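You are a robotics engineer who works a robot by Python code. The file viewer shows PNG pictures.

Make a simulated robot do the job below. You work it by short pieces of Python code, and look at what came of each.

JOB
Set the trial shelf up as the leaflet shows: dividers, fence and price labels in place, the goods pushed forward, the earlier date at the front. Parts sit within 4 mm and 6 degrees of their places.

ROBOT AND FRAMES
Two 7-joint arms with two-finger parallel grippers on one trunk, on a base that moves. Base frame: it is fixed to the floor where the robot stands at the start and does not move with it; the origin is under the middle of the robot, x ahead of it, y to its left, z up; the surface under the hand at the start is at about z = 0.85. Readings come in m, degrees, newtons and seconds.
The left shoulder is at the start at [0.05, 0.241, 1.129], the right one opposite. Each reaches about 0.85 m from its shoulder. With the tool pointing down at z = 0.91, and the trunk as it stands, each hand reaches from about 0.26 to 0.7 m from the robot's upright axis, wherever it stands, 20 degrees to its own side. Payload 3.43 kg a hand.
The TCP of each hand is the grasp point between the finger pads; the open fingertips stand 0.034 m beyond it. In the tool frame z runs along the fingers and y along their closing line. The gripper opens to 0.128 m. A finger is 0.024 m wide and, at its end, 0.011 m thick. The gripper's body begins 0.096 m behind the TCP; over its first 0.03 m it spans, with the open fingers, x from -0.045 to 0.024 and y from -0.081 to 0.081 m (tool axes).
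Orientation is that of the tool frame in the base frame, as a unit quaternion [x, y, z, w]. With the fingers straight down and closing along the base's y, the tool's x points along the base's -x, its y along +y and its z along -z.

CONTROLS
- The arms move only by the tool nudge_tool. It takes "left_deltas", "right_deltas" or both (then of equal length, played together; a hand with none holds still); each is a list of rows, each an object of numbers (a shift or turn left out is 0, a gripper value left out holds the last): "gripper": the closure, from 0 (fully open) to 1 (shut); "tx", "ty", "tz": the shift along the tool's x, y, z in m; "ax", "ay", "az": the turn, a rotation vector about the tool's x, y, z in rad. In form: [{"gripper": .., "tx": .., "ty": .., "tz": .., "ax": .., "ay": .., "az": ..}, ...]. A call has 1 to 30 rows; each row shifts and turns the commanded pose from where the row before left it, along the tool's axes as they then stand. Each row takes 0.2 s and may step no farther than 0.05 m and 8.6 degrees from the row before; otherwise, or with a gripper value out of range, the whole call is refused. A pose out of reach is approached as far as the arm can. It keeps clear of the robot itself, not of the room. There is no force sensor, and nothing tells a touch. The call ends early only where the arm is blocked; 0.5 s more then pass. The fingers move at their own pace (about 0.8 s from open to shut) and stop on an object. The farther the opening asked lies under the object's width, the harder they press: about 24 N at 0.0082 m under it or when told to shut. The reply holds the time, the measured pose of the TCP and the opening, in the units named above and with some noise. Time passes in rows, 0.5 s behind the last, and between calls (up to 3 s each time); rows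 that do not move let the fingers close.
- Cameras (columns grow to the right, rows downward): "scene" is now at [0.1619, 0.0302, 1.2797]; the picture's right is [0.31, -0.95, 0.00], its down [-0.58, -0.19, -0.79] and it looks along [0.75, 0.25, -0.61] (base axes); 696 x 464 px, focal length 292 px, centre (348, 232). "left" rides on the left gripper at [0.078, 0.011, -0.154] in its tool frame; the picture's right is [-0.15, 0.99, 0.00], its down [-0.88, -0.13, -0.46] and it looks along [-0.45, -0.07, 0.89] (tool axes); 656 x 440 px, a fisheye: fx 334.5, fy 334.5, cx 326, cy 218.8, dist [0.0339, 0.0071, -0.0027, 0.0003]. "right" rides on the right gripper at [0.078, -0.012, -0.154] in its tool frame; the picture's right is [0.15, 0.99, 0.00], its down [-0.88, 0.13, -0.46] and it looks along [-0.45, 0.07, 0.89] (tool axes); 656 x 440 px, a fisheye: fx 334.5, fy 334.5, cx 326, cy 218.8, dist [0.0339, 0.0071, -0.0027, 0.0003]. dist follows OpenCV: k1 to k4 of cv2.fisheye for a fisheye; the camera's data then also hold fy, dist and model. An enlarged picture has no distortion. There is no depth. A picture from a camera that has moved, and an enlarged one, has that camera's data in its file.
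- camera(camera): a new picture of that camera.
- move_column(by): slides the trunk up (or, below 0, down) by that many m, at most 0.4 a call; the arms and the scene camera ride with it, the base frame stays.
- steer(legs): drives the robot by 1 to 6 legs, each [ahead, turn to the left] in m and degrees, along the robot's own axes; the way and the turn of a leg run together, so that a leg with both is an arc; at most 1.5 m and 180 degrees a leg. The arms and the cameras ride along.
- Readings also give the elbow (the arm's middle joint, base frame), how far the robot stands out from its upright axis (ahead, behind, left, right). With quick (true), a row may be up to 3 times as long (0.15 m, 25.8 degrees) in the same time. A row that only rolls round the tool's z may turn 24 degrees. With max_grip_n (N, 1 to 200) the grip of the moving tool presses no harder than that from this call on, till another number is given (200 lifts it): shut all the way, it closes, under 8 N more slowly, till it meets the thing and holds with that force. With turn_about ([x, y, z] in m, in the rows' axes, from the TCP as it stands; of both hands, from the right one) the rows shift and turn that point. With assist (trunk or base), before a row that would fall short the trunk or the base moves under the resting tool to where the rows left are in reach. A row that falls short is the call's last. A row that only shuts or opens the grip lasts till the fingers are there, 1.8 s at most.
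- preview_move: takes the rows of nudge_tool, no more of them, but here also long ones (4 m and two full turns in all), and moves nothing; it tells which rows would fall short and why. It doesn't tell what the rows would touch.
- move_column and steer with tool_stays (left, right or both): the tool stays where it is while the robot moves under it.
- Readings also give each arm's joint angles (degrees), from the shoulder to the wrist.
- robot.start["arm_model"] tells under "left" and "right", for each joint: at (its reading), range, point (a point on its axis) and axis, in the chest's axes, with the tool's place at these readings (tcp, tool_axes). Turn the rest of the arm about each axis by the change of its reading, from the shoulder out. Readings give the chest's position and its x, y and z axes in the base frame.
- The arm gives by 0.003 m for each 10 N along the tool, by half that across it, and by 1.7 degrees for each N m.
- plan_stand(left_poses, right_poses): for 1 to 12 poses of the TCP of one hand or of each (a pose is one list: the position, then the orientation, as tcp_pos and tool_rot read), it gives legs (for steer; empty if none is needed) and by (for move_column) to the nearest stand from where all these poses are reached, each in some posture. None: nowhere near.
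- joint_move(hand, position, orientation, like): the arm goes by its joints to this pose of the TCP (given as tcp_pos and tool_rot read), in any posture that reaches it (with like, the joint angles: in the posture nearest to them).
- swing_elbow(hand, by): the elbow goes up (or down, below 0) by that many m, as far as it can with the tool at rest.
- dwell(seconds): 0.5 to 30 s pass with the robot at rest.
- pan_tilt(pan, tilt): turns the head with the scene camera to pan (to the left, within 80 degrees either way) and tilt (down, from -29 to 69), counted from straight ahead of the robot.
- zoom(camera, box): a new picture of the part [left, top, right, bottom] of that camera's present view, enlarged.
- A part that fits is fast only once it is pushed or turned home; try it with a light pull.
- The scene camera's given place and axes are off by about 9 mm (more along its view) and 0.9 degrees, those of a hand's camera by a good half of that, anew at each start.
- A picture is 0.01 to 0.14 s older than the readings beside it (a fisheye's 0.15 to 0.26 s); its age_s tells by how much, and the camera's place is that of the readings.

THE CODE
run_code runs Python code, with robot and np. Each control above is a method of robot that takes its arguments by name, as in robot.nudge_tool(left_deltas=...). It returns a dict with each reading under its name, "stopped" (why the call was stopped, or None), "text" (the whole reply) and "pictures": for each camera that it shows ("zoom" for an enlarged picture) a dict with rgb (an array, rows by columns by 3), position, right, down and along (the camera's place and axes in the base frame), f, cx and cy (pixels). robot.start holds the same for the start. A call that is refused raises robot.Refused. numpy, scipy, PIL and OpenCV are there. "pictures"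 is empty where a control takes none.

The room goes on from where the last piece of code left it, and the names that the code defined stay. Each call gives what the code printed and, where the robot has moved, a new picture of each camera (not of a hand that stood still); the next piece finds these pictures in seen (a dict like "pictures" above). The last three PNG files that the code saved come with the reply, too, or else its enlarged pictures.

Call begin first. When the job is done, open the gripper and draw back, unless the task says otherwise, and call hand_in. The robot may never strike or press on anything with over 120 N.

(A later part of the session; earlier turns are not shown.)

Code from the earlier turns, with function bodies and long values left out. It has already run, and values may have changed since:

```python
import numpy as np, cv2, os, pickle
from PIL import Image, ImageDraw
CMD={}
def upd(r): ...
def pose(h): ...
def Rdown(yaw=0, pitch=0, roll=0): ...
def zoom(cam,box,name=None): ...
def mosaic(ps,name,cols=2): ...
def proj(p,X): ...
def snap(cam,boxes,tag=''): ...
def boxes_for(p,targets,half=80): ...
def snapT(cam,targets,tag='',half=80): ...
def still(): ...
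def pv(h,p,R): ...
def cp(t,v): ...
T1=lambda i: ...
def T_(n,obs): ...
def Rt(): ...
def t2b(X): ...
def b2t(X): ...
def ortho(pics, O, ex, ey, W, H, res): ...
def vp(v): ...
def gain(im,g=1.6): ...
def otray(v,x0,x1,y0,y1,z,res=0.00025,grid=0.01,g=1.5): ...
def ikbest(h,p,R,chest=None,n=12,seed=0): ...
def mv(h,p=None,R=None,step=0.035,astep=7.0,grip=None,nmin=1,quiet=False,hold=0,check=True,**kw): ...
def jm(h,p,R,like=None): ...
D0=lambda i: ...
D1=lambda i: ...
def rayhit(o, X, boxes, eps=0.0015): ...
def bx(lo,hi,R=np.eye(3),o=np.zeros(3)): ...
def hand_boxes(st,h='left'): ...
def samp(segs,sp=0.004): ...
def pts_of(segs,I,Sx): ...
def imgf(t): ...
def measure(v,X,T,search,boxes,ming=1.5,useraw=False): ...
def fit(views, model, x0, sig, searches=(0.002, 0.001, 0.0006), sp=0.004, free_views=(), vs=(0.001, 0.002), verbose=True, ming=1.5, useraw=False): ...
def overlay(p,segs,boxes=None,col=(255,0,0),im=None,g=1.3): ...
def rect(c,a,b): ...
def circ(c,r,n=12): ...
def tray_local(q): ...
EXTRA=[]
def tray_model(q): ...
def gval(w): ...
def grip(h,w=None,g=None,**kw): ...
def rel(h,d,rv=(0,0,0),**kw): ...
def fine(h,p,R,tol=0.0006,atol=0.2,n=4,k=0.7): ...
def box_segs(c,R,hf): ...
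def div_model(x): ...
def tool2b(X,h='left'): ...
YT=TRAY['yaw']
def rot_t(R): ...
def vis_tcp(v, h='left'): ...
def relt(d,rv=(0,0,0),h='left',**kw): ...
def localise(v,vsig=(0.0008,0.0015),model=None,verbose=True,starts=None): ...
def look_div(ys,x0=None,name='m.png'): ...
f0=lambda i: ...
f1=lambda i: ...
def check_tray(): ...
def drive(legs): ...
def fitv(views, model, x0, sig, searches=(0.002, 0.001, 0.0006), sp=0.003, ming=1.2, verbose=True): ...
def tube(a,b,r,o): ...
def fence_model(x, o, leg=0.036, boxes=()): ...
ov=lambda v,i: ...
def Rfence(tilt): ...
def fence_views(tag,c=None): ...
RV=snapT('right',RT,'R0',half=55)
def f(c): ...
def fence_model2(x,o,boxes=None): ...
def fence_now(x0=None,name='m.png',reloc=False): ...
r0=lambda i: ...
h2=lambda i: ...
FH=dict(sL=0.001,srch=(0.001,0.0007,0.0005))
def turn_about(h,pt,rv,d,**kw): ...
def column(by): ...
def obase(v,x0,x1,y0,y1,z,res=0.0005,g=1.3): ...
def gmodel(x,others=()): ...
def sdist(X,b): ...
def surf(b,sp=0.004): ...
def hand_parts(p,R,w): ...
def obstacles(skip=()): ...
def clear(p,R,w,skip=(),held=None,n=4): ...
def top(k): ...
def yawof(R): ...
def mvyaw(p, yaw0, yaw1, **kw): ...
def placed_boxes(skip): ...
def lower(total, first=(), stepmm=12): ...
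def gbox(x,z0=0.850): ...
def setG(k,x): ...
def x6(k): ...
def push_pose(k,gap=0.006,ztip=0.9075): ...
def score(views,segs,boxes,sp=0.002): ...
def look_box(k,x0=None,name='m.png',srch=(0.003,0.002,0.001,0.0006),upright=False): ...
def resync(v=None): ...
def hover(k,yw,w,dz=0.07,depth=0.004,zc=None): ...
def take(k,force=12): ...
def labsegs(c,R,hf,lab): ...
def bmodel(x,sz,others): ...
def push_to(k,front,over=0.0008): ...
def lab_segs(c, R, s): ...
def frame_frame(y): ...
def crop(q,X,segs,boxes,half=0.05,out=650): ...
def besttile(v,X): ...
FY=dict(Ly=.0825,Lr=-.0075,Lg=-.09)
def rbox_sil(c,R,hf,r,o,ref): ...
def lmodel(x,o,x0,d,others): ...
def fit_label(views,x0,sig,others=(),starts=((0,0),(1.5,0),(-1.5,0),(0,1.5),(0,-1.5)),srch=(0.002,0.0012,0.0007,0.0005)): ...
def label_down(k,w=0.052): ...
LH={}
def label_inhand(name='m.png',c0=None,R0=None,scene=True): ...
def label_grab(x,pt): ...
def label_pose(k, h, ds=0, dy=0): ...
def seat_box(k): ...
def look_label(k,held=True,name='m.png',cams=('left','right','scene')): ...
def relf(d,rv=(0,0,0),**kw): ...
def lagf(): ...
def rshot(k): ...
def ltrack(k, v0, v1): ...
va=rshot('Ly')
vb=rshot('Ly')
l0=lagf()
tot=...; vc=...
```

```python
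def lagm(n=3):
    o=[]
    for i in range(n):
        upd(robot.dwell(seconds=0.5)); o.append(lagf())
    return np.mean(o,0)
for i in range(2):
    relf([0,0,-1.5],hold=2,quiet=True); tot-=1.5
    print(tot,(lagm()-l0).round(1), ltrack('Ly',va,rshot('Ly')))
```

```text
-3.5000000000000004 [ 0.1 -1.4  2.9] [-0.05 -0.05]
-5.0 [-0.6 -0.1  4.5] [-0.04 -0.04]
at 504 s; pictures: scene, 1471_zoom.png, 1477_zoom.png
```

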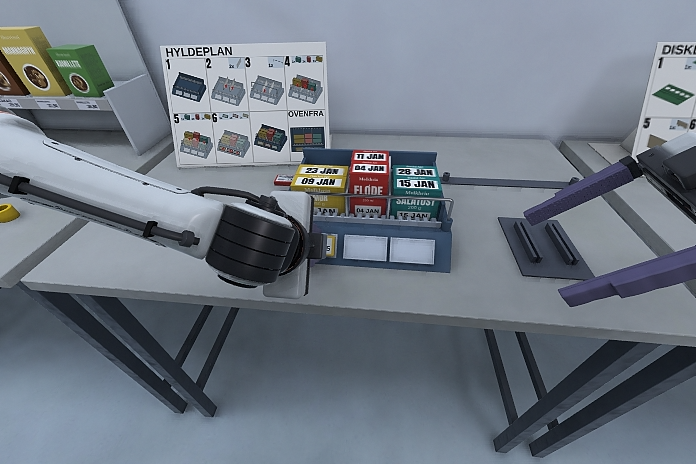

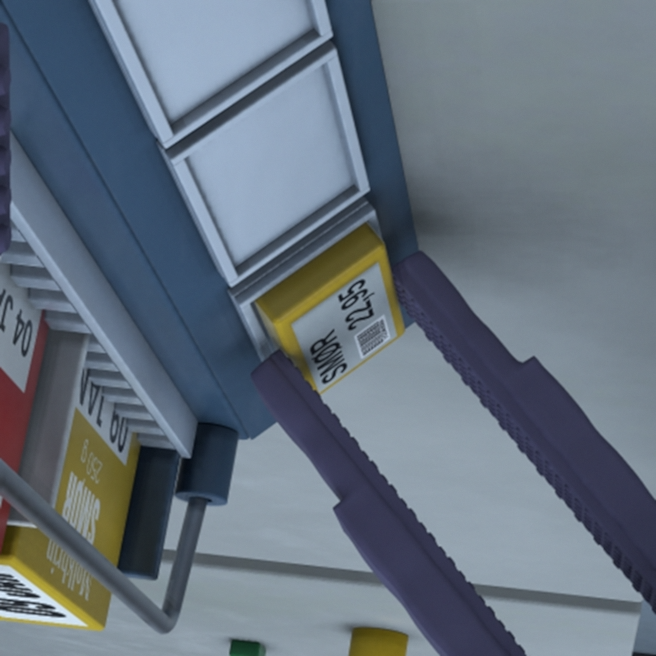

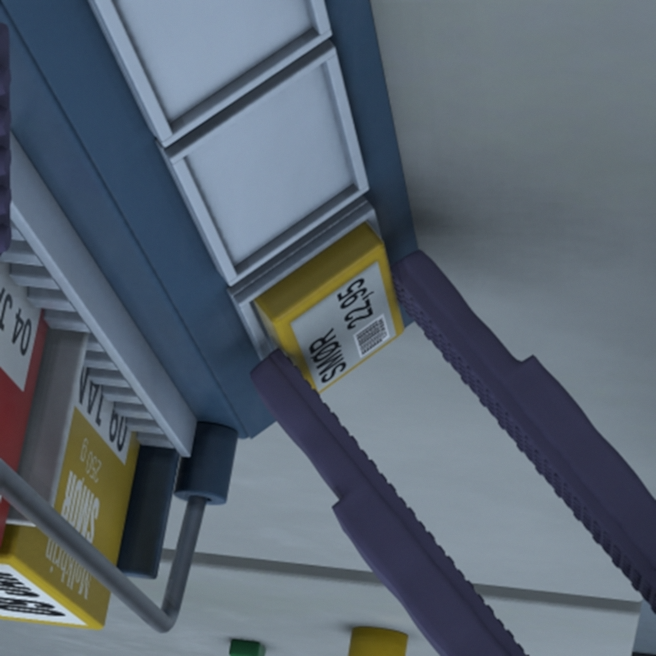

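```python
for d in (3.0,1.5,0.8,0.8):
    relf([0,0,d],hold=2,quiet=True); tot+=d
    print(round(tot,1),(lagm(2)-l0).round(1), ltrack('Ly',va,rshot('Ly')))
```

```text
-2.0 [-0.6 -0.1  1.6] [ 0.01 -0.03]
-0.5 [-0.6  0.   0.2] [0.03 0.01]
0.3 [-0.6 -0.1 -0.3] [-0.01  0.24]
1.1 [-0.4  0.1  0.5] [-0.19  1.74]
at 510 s; pictures: scene, 1488_zoom.png, 1493_zoom.png, 1498_zoom.png
```

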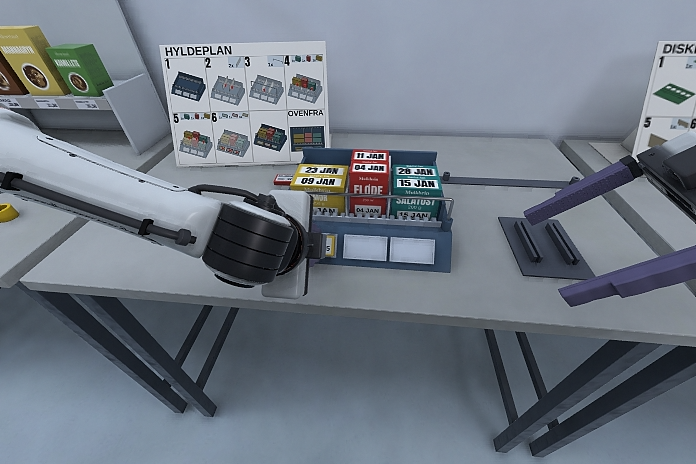

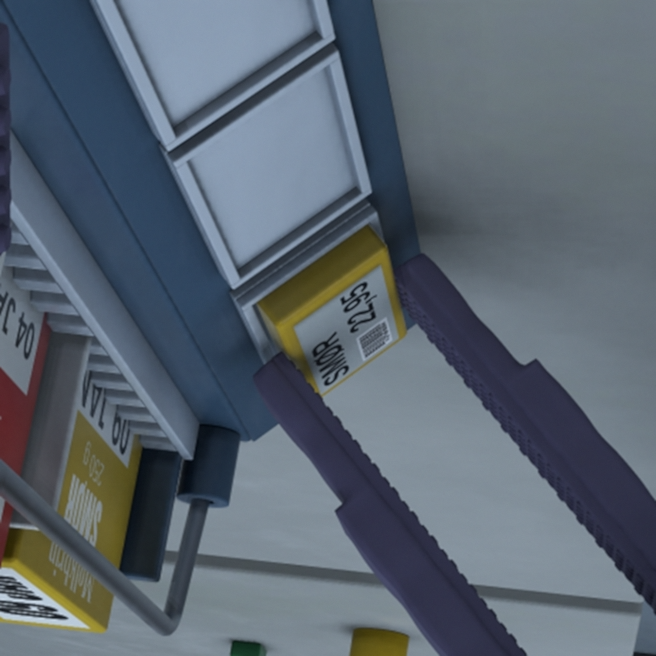

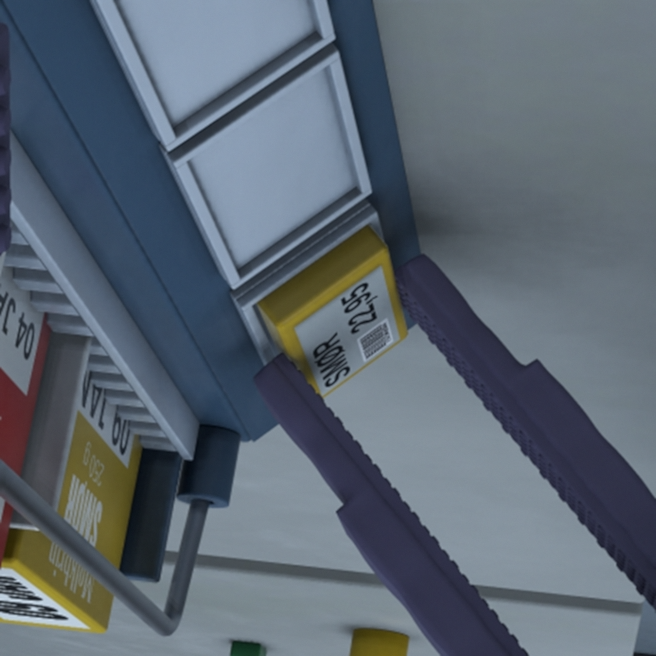

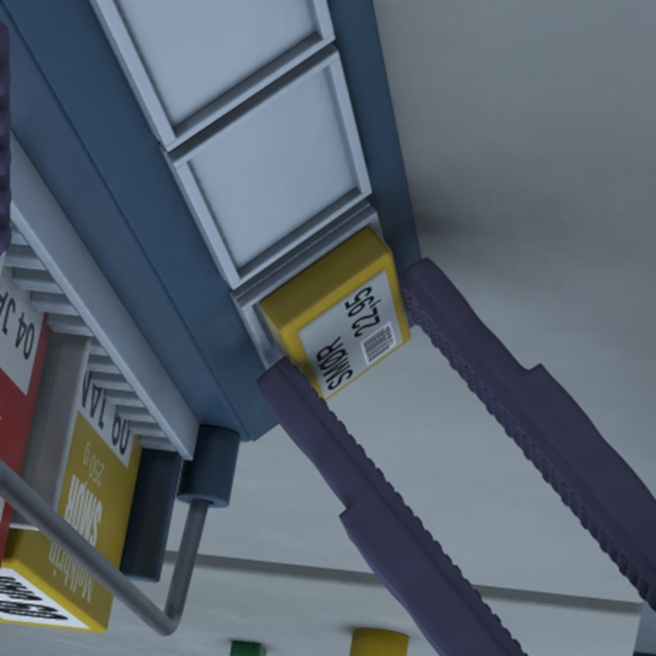

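```python
for d in (1.0,2.0,3.0):
    relf([0,0,d],hold=2,quiet=True); tot+=d
    print(round(tot,1),(lagm(2)-l0).round(1), ltrack('Ly',va,rshot('Ly')))
off,rot=look_label('Ly')
```

```text
2.1 [-0.4  0.2 -0.7] [-0.16  1.62]
4.1 [ 0.5  0.6 -0.4] [-0.23  4.32]
7.1 [ 1.  -0.9 -0.8] [0.25 7.25]
loc left score 70 n 134 med 0.12 [ 0.7  -0.57  0.69] [-0.013  0.004  0.045]
loc right score 337 n 444 med 0.05 [-0.32  0.29  0.93] [ 0.065 -0.002 -0.123]
loc scene score 278 n 398 med 0.07 [-0.61 -1.14 -0.76] [ 0.101 -0.071  0.063]
by hand camera  s,y,n [-0.29 -0.51  7.12] rot [ 0.05 -0.34  0.1 ]
all cameras 463 s,y,n [-0.32 -1.11  7.87] rot [-0.32  0.09  0.06]
at 515 s; pictures: scene, left, m.png
```

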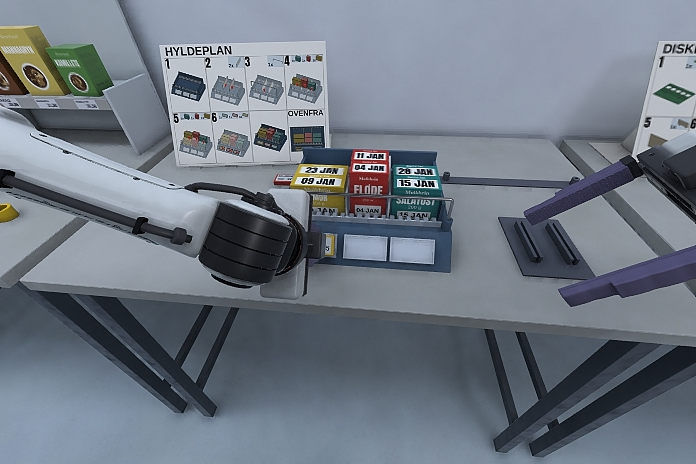

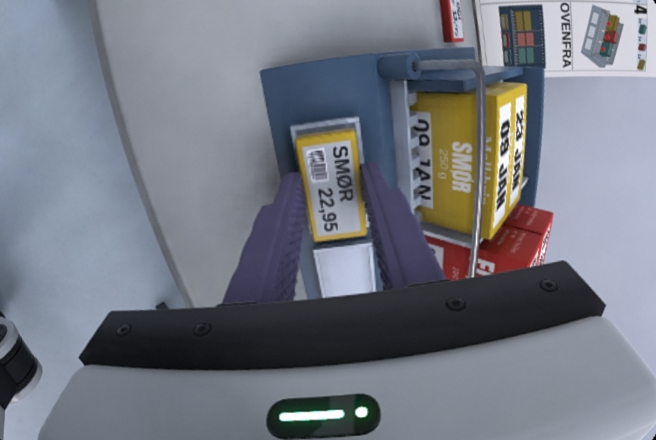

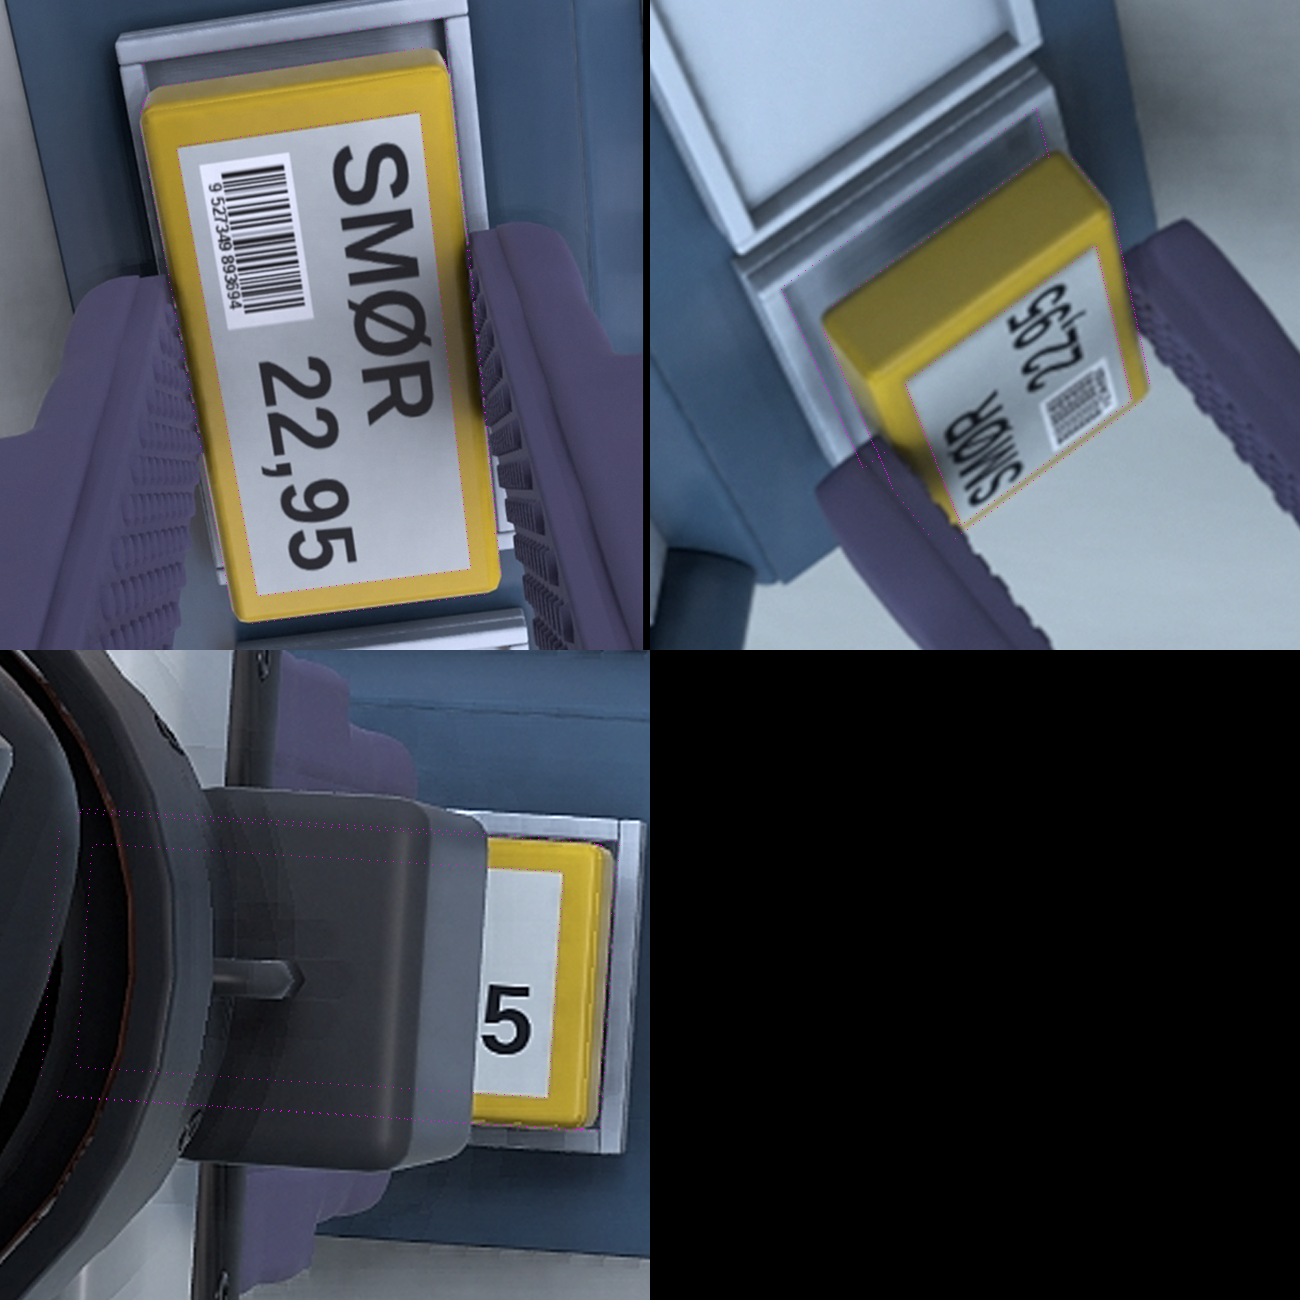

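```python
relf([0.3,0.8,-2.1],hold=2,quiet=True); tot-=2.1
l1=lagm(4); print(l1-l0, ltrack('Ly',va,rshot('Ly')))
for d in (-1,-1,-1,-1,-1,-1,-1,-1,-1,-1):
    relf([0,0,d],hold=2,quiet=True); tot+=d
    print(round(tot,1),(lagm(1)-l1).round(1), ltrack('Ly',va,rshot('Ly')))
off,rot=look_label('Ly')
```

```text
[ 0.5943 -1.2579  0.1868] [0.68 5.77]
4.0 [-0.6  0.7  0.6] [-0.11  5.04]
3.0 [0.1 1.6 1. ] [-0.24  3.81]
2.0 [-0.5  1.9 -0.3] [0.29 3.05]
1.0 [-0.5  0.7  0.6] [-0.22  2.3 ]
0.0 [0.  1.5 0.5] [0.22 0.87]
-1.0 [-0.1  1.4  1. ] [0.09 0.31]
-2.0 [-0.   1.4  2.1] [0.1  0.31]
-3.0 [-0.   1.3  3.1] [0.12 0.37]
-4.0 [-0.   1.3  4.1] [0.14 0.48]
-5.0 [0.1 1.3 5. ] [0.31 0.46]
loc left score 57 n 82 med 0.06 [0.58 0.27 0.7 ] [0.064 0.027 0.04 ]
loc right score 329 n 438 med 0.05 [ 1.04 -0.71  0.38] [ 0.006  0.055 -0.077]
loc scene score 285 n 407 med 0.07 [-0.6  -1.14 -0.74] [ 0.101 -0.078  0.056]
by hand camera  s,y,n [-0.51  3.59  0.28] rot [ 0.32 -0.59  0.01]
all cameras 398 s,y,n [-0.51  2.71  0.6 ] rot [-0.08 -0.03  0.04]
at 530 s; pictures: scene, left, m.png
```

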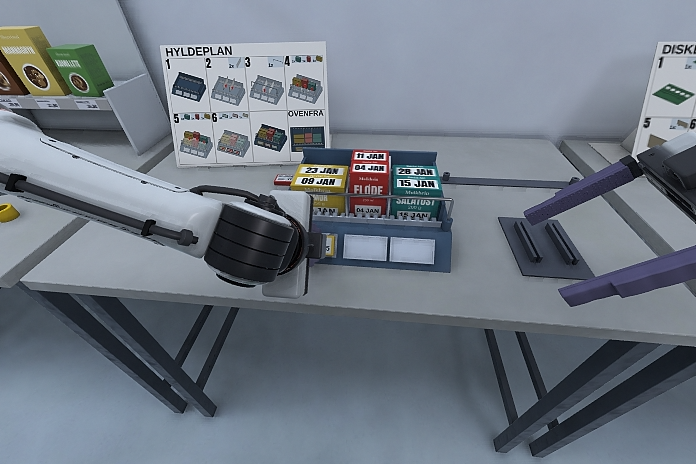

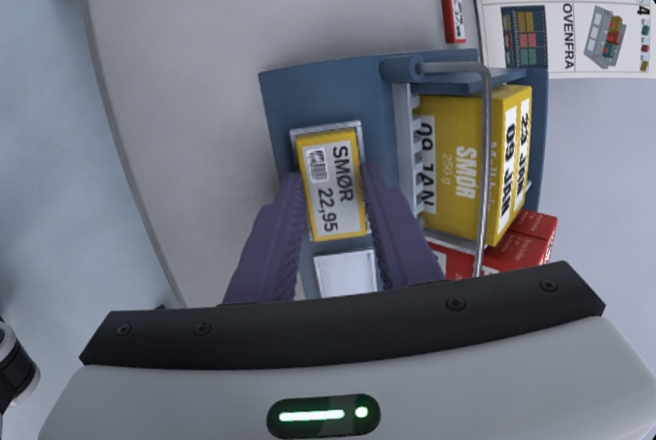

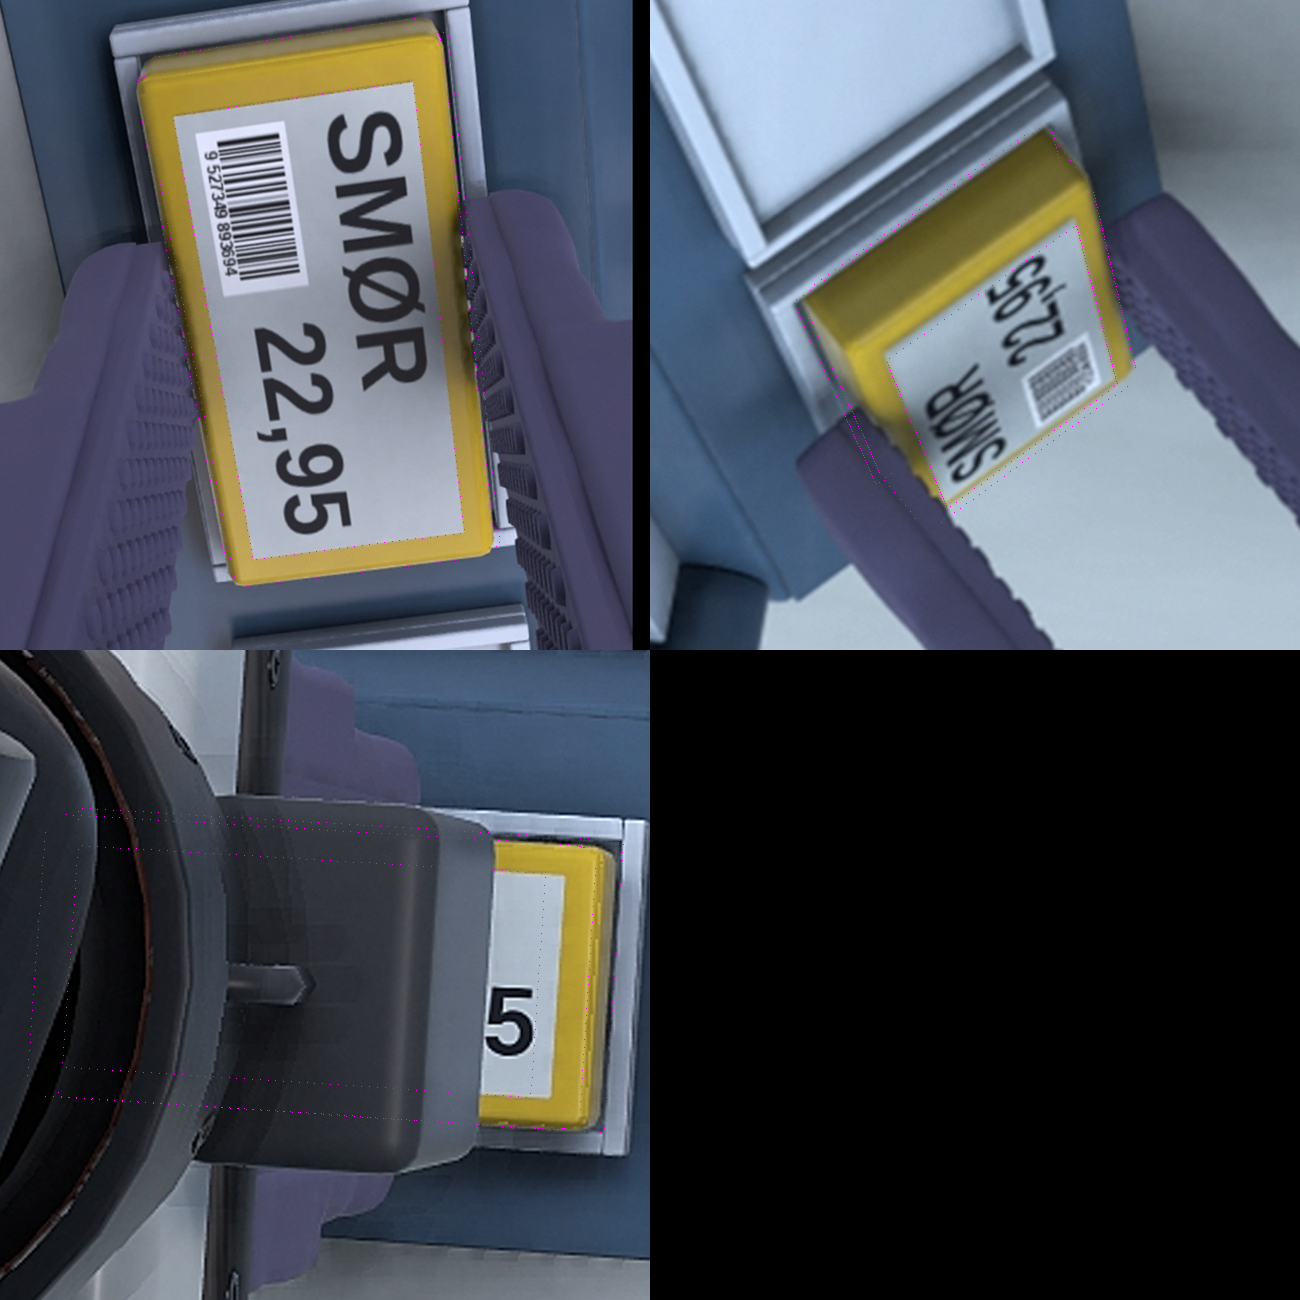

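```python
for d in (3.0,1.4,0.6,0.5,0.5):
    relf([0,0,d],hold=2,quiet=True); tot+=d
    print(round(tot,1),(lagm(1)-l1).round(1), ltrack('Ly',va,rshot('Ly')))
```

```text
-2.0 [0.3 0.4 1.9] [0.43 0.64]
-0.6 [0.4 0.4 0.6] [0.62 0.66]
-0.0 [ 0.4  0.4 -0. ] [0.61 0.67]
0.5 [ 0.5  0.4 -0.5] [0.7  0.62]
1.0 [ 0.4  0.4 -1. ] [0.56 0.56]
at 536 s; pictures: scene, 1599_zoom.png, 1603_zoom.png, 1607_zoom.png
```

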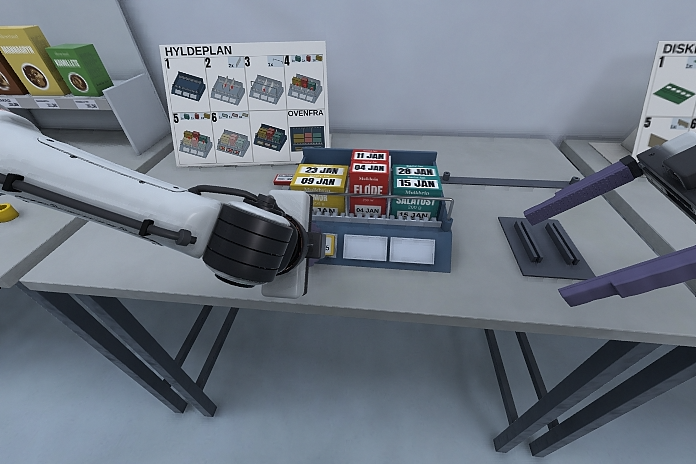

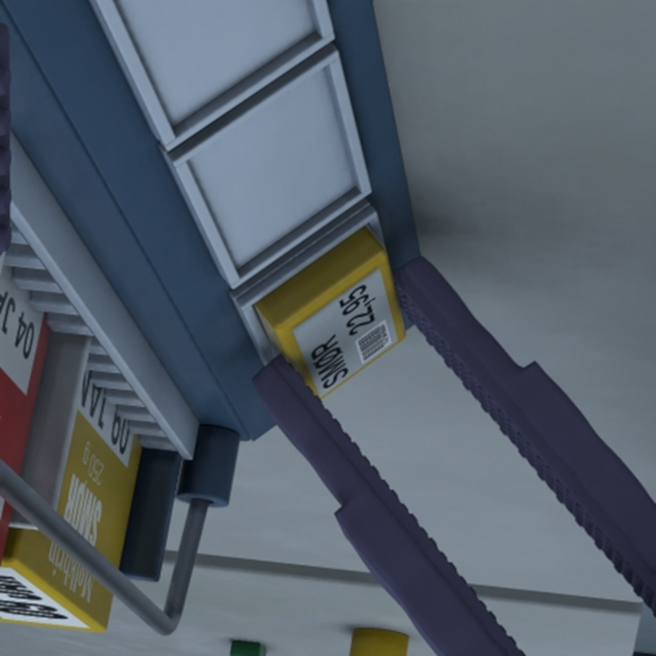

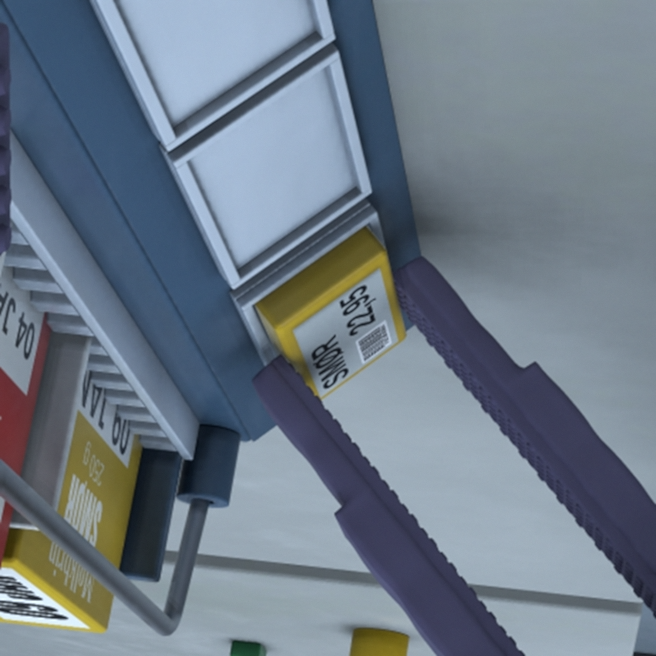

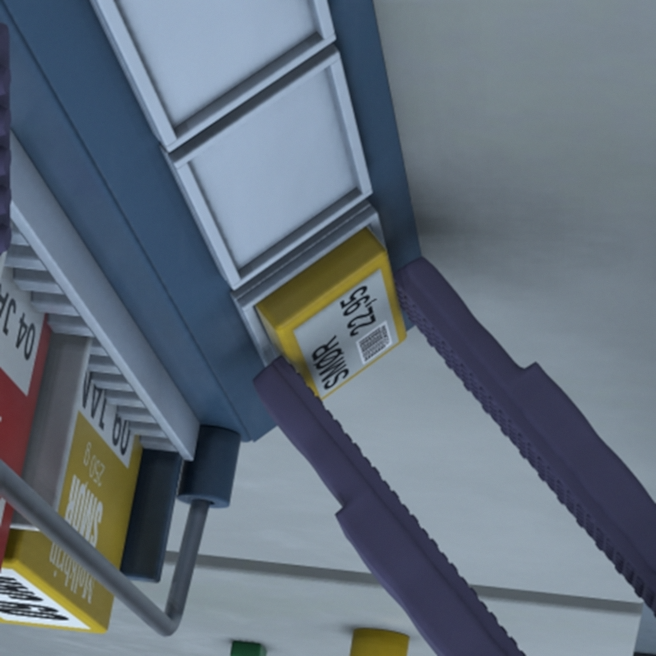

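```python
relf([0,0,-2.0],hold=2,quiet=True); tot-=2.0
print(round(tot,1),(lagm(1)-l1).round(1), ltrack('Ly',va,rshot('Ly')))
grip('left',0.046); still()
print(ltrack('Ly',va,rshot('Ly')))
relf([0,0,45],step=0.01,hold=2); still()
print(ltrack('Ly',va,rshot('Ly')))
off,rot=look_label('Ly',held=False)
```

```text
-1.0 [0.4 0.4 1. ] [0.62 0.56]
width 0.0463 None
[0.71 0.62]
left at [0.3071 0.3464 0.9376] err mm [ 1.6 -3.   0.5] deg [-0.34  0.04 -0.01] w 0.0463 q [111.7, 37.2, -117.7, 132.7, 47.4, -77.5, 18.7]
[0.66 0.62]
loc left score 148 n 216 med 0.05 [ 0.61 -0.39  0.  ] [-0.087  0.062  0.111]
loc right score 346 n 465 med 0.06 [ 1.01 -0.2  -1.12] [ 0.082 -0.017  0.021]
loc scene score 290 n 417 med 0.07 [-0.61 -1.09 -0.67] [ 0.098 -0.069  0.056]
all cameras 618 s,y,n [-0.04  0.04  0.85] rot [-0.1   0.02  0.03]
at 541 s; pictures: scene, left, m.png
```

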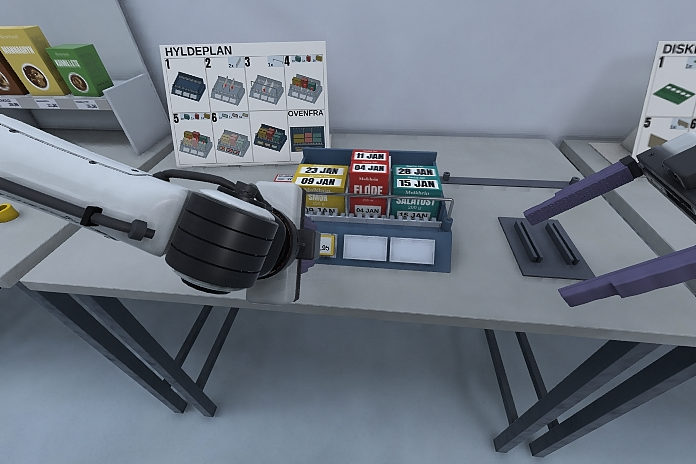

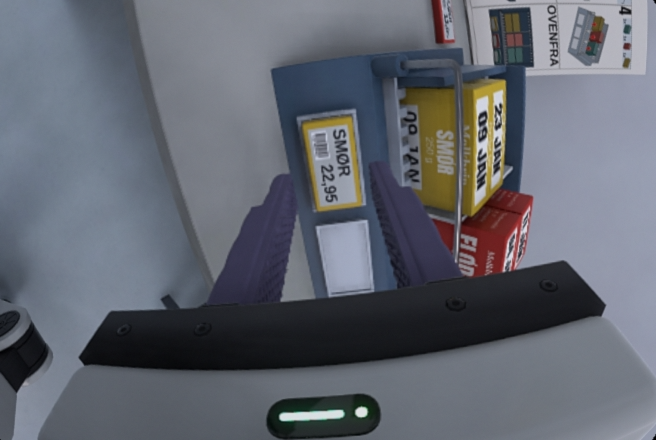

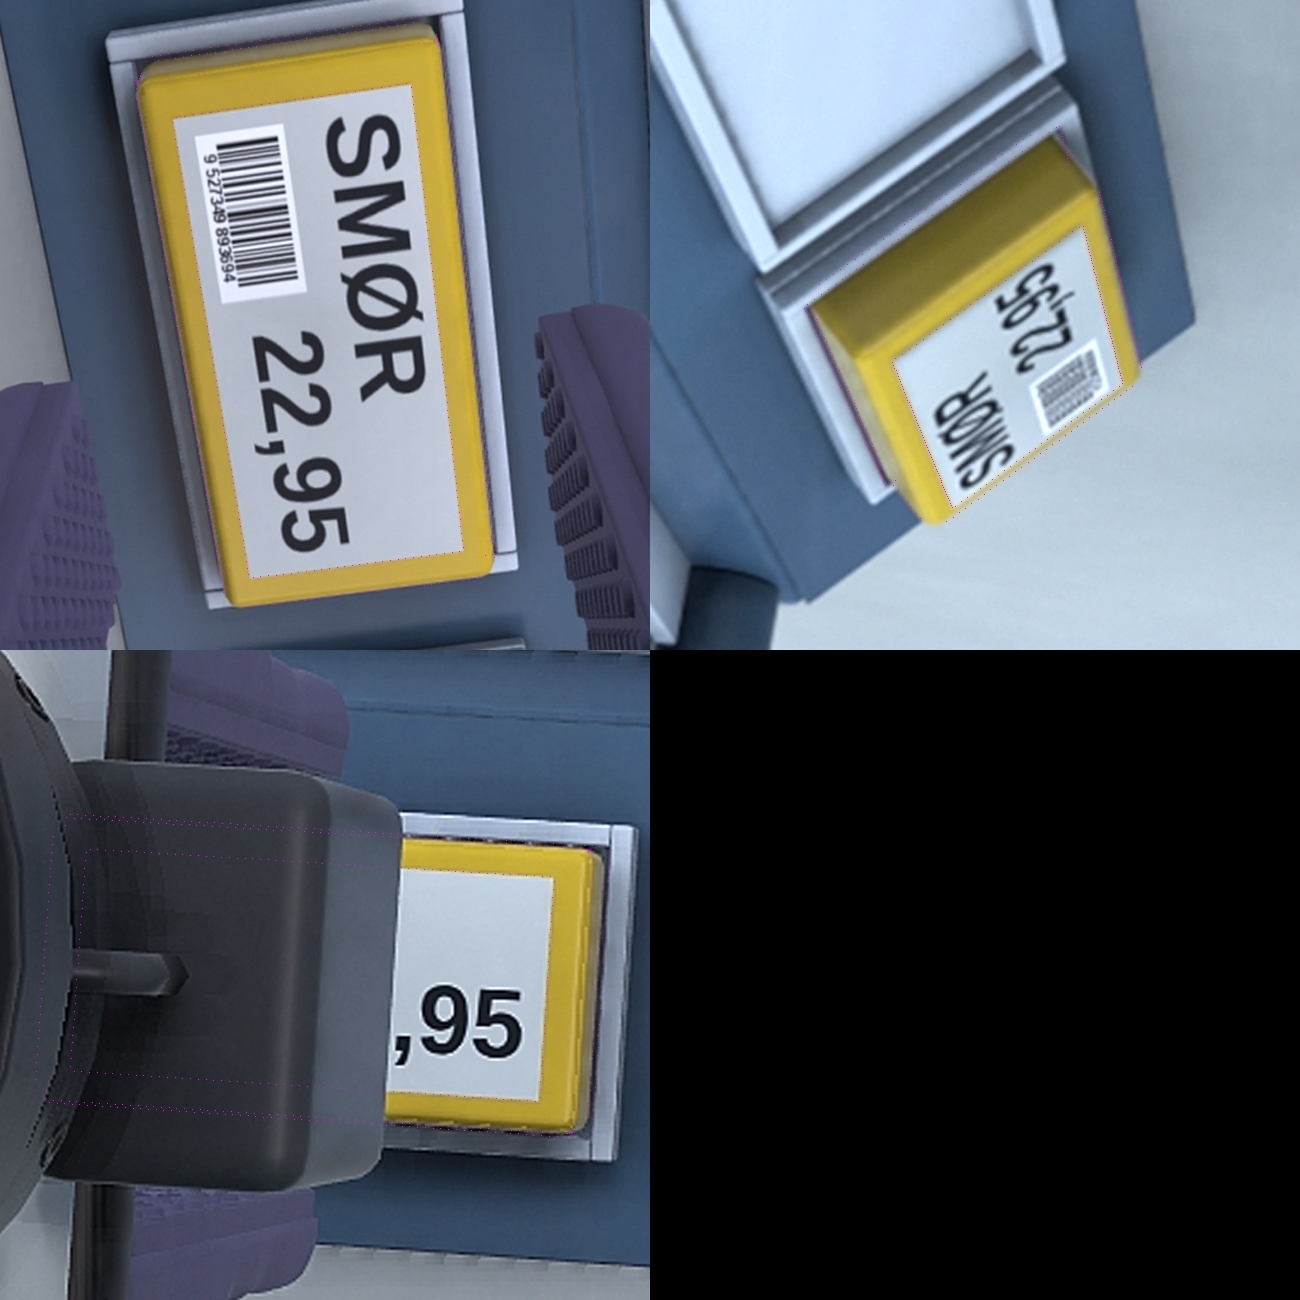

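```python
ims=[]
for box in ([160,42,250,112],[240,42,330,112],[160,100,250,170],[240,100,330,170]):
    z=robot.zoom(camera='scene',box=box)['pictures']['zoom']; ims.append(z['rgb']); print(z['rgb'].shape)
h,w=ims[0].shape[:2]
Image.fromarray(np.vstack([np.hstack(ims[:2]),np.hstack(ims[2:])])).save('leaf.png')
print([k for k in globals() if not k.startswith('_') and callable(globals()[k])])
```

```text
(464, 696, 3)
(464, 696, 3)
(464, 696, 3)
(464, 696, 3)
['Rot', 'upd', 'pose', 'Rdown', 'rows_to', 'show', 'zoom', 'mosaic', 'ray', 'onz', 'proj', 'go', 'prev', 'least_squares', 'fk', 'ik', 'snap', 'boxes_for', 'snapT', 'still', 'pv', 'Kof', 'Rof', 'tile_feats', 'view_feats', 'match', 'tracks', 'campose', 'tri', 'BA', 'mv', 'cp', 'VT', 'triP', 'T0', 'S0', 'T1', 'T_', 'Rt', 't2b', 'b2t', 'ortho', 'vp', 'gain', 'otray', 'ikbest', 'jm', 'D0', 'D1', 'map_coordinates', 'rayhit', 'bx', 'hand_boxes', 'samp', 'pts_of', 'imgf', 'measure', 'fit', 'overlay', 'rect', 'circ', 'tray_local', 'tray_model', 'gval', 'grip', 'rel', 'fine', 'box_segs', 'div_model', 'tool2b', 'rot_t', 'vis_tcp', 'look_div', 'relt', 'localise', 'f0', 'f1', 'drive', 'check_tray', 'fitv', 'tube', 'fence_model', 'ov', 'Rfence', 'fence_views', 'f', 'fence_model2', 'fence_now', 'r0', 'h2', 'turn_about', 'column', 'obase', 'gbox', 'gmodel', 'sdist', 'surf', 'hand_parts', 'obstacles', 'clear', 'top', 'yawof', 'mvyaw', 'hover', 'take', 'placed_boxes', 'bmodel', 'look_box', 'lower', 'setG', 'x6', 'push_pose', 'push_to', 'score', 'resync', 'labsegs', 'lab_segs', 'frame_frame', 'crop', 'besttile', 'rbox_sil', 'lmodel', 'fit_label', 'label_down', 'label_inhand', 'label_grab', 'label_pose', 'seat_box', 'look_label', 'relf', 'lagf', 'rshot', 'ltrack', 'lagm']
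at 541 s; pictures: leaf.png
```

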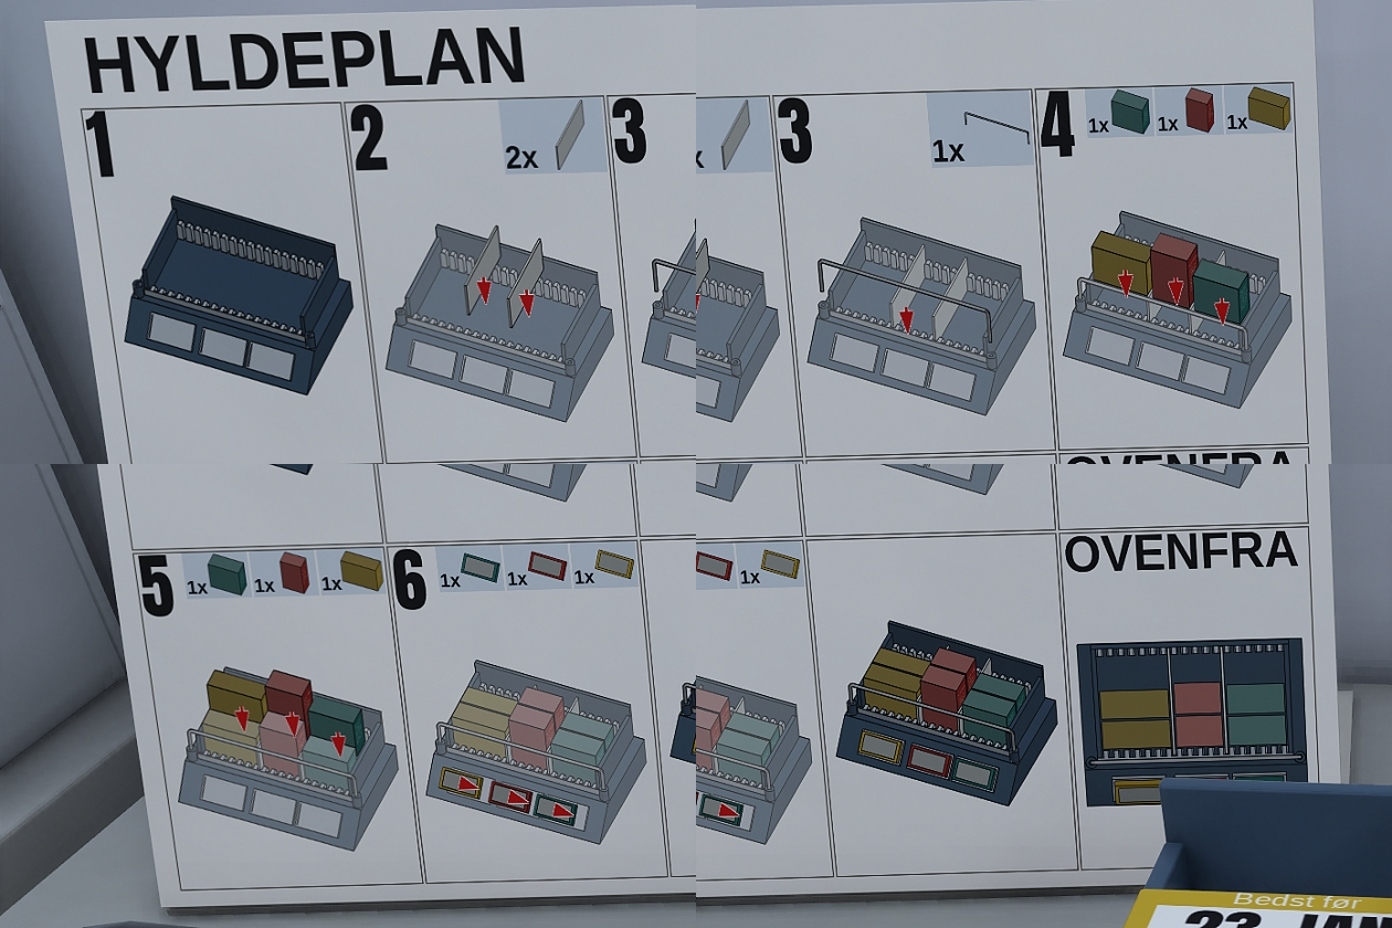

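```python
print(FH['last'][0], FH['sL'],FH['srch'])
CMD['left']=(pose('left')[0],CMD['left'][1])
mv('left',[0.30,0.40,1.07],Rfence(20))
print(pv('left',np.array([0.30,0.42,1.09]),Rdown(YT)))
print(pv('right',np.array([0.16,-0.13,1.13]),CMD['right'][1]))
```

```text
[ 0.4107  0.2683  0.9643  0.0004 -0.0234  0.0648  0.149   0.0027  0.0622] 5e-05 (0.0015, 0.001, 0.0007, 0.0005)
left at [0.2994 0.401  1.0704] err mm [-0.6  1.   0.4] deg [-0.45 -0.22 -0.11] w 0.0463 q [128.1, 46.3, -104.7, 111.0, 100.7, -84.9, -24.1]
every row is in reach
every row is in reach
at 543 s; pictures: scene, left
```

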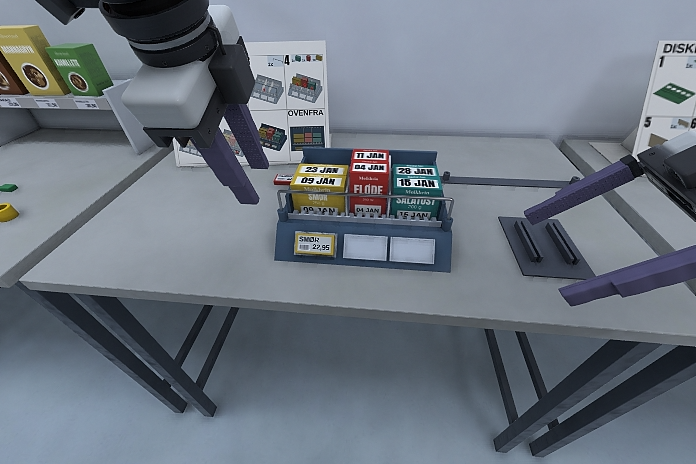

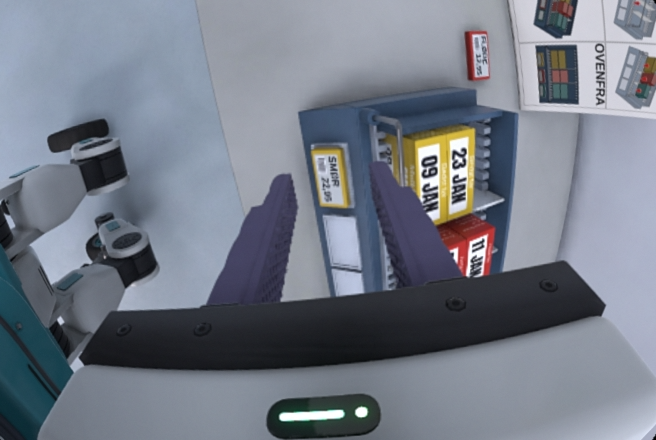

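```python
mv('left',[0.33,0.40,1.09],Rdown(YT),grip=1.0)
pF=t2b([0.0,0.055,0.967+0.034])
print(clear(pF+[0,0,0.001],Rdown(YT),0.0,n=6))
mv('left',pF+[0,0,0.03],Rdown(YT),hold=2); still()
RV['dv']=LH['rdv'].copy()
xf,tips=fence_now(FH['last'][0])
```

```text
left at [0.3297 0.4016 1.0899] err mm [-0.3  1.6 -0.1] deg [-0.22 -0.24  0.14] w 0.0 q [127.3, 32.4, -111.5, 80.2, 120.3, -95.5, 46.9]
[(1.0, 'tip+1', 'bar'), (1.0, 'tip-1', 'bar'), (3.5, 'tip-1', 'y09'), (3.5, 'tip+1', 'y09'), (10.5, 'fing-1', 'r04'), (11.5, 'tip-1', 'd1')]
left at [0.4065 0.322  1.0307] err mm [-0.4 -1.2 -0.3] deg [-0.22 -0.24 -0.1 ] w 0.0 q [115.3, 13.4, -112.0, 56.7, 118.9, -91.0, 42.3]
loc scene score 368 n 662 med 0.11 [-0.15 -0.31 -0.61] [ 0.032 -0.028  0.007]
loc right score 271 n 434 med 0.08 [ 0.52 -0.34 -0.7 ] [ 0.043 -0.027 -0.038]
fitv: [(308, 0.11), (346, 0.08)]
bar [  3.1867   0.3718 963.6921] rot [-0.0249  3.2193 -0.0409] r,L [ 2.7638 62.1999] 
 tipL-hole [ -0.2    0.34 -21.98] tipR-hole [ -0.41   0.36 -21.84]
at 548 s; pictures: scene, left, m.png
```

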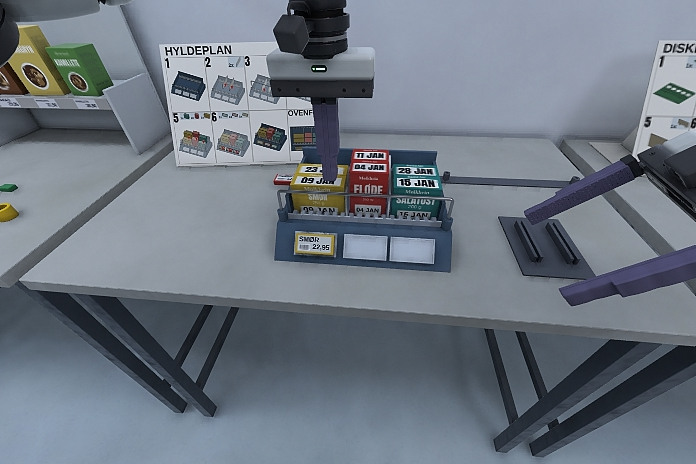

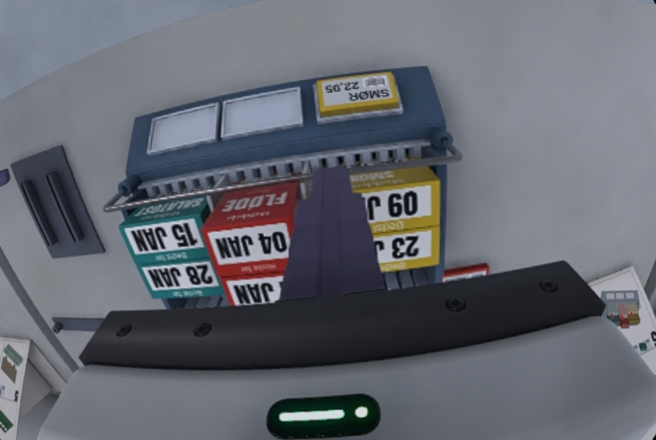

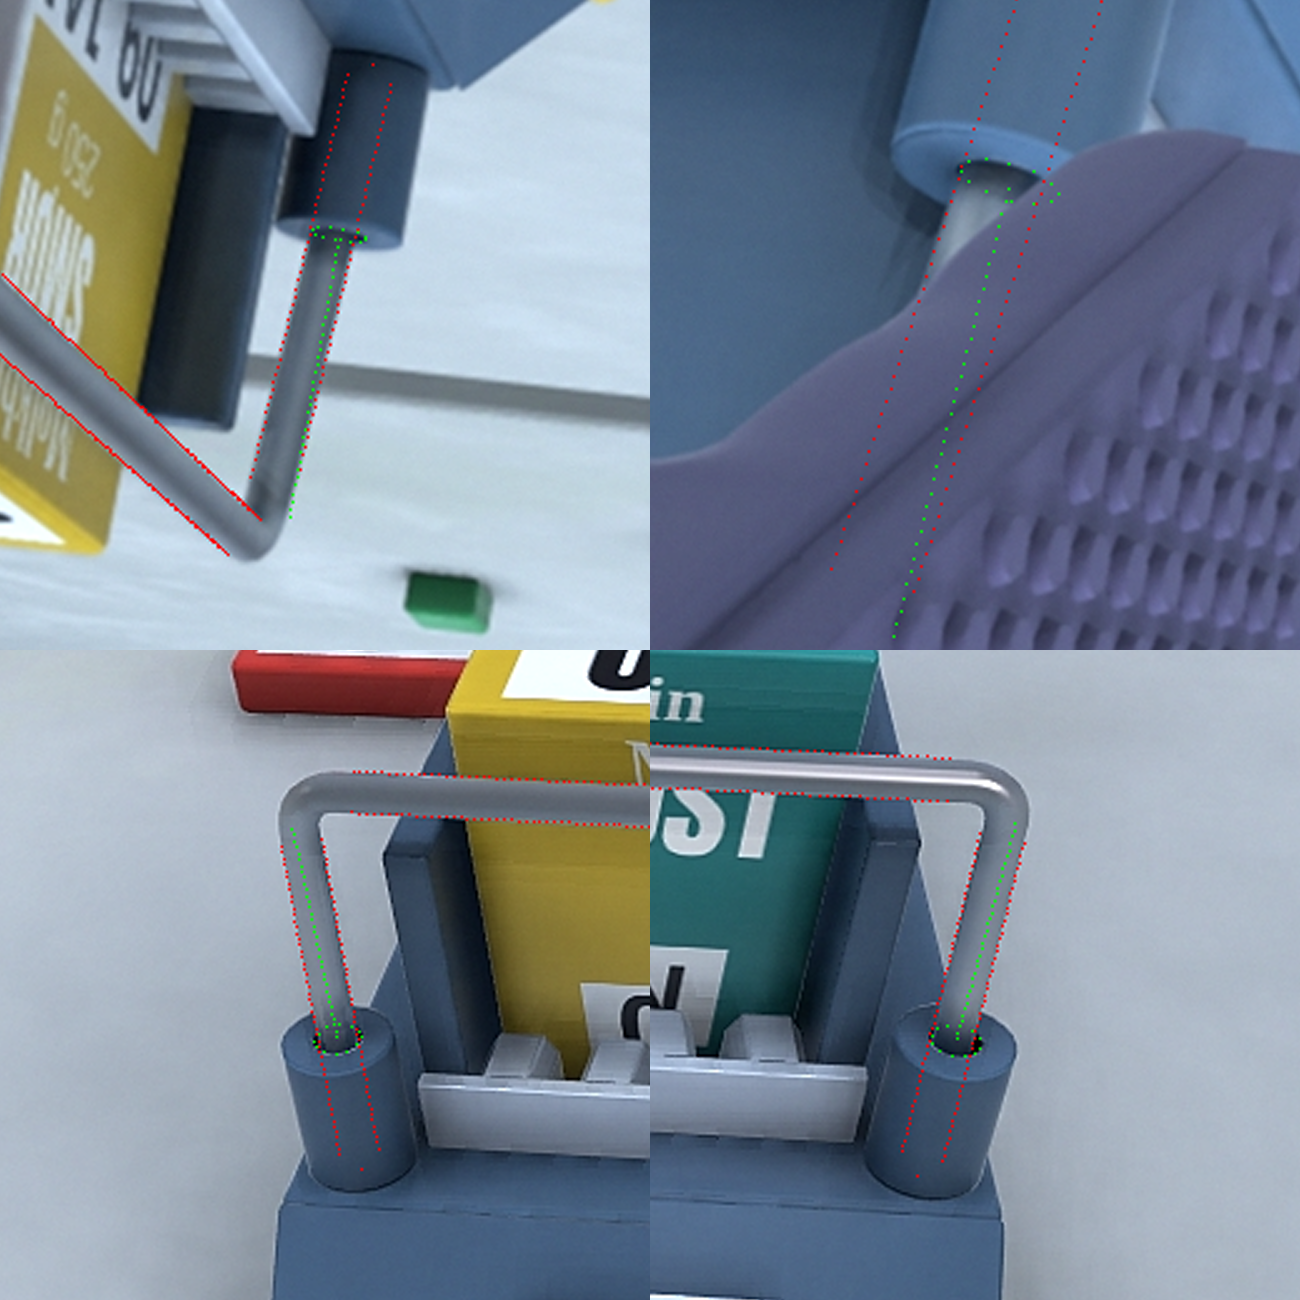

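```python
mv('left',pF+[0,0,0.008],Rdown(YT),step=0.008,hold=2); still()
v=snapT('left',[t2b([0.0,0.055,0.96]),t2b([0.0,0.14,0.93]),t2b([-0.03,0.0,0.88]),t2b([-0.02,-0.11,0.9])],'d',half=70)
n=len(EXTRA); EXTRA.extend(placed_boxes(None)+[seat_box('Ly')]); localise(v); del EXTRA[n:]
pt,Rv=vis_tcp(v); print('tcp vis',b2t(pt)*1000,'reading',b2t(pose('left')[0])*1000,'cmd',b2t(CMD['left'][0])*1000)
vr=snapT('right',[t2b([0,0.055,0.968])],'r',half=40)
vs=snapT('scene',[t2b([0,0.055,0.968])],'s',half=40)
mosaic([v['tiles'][0]['rgb'],vr['tiles'][0]['rgb'],vs['tiles'][0]['rgb']],'m.png')
```

```text
left at [0.4057 0.3239 1.0097] err mm [-1.2  0.7  0.7] deg [-0.23 -0.12  0.02] w 0.0 q [113.6, 14.4, -112.2, 58.8, 117.6, -88.8, 43.2]
loc left score 407 n 560 med 0.06 [ 1.57 -0.99 -0.61] [ 0.001  0.034 -0.069]
tcp vis [   0.2503   54.7101 1008.8478] reading [  -1.1441   55.8779 1009.5   ] cmd [  -0.   55. 1009.]
at 549 s; pictures: scene, left, m.png
```

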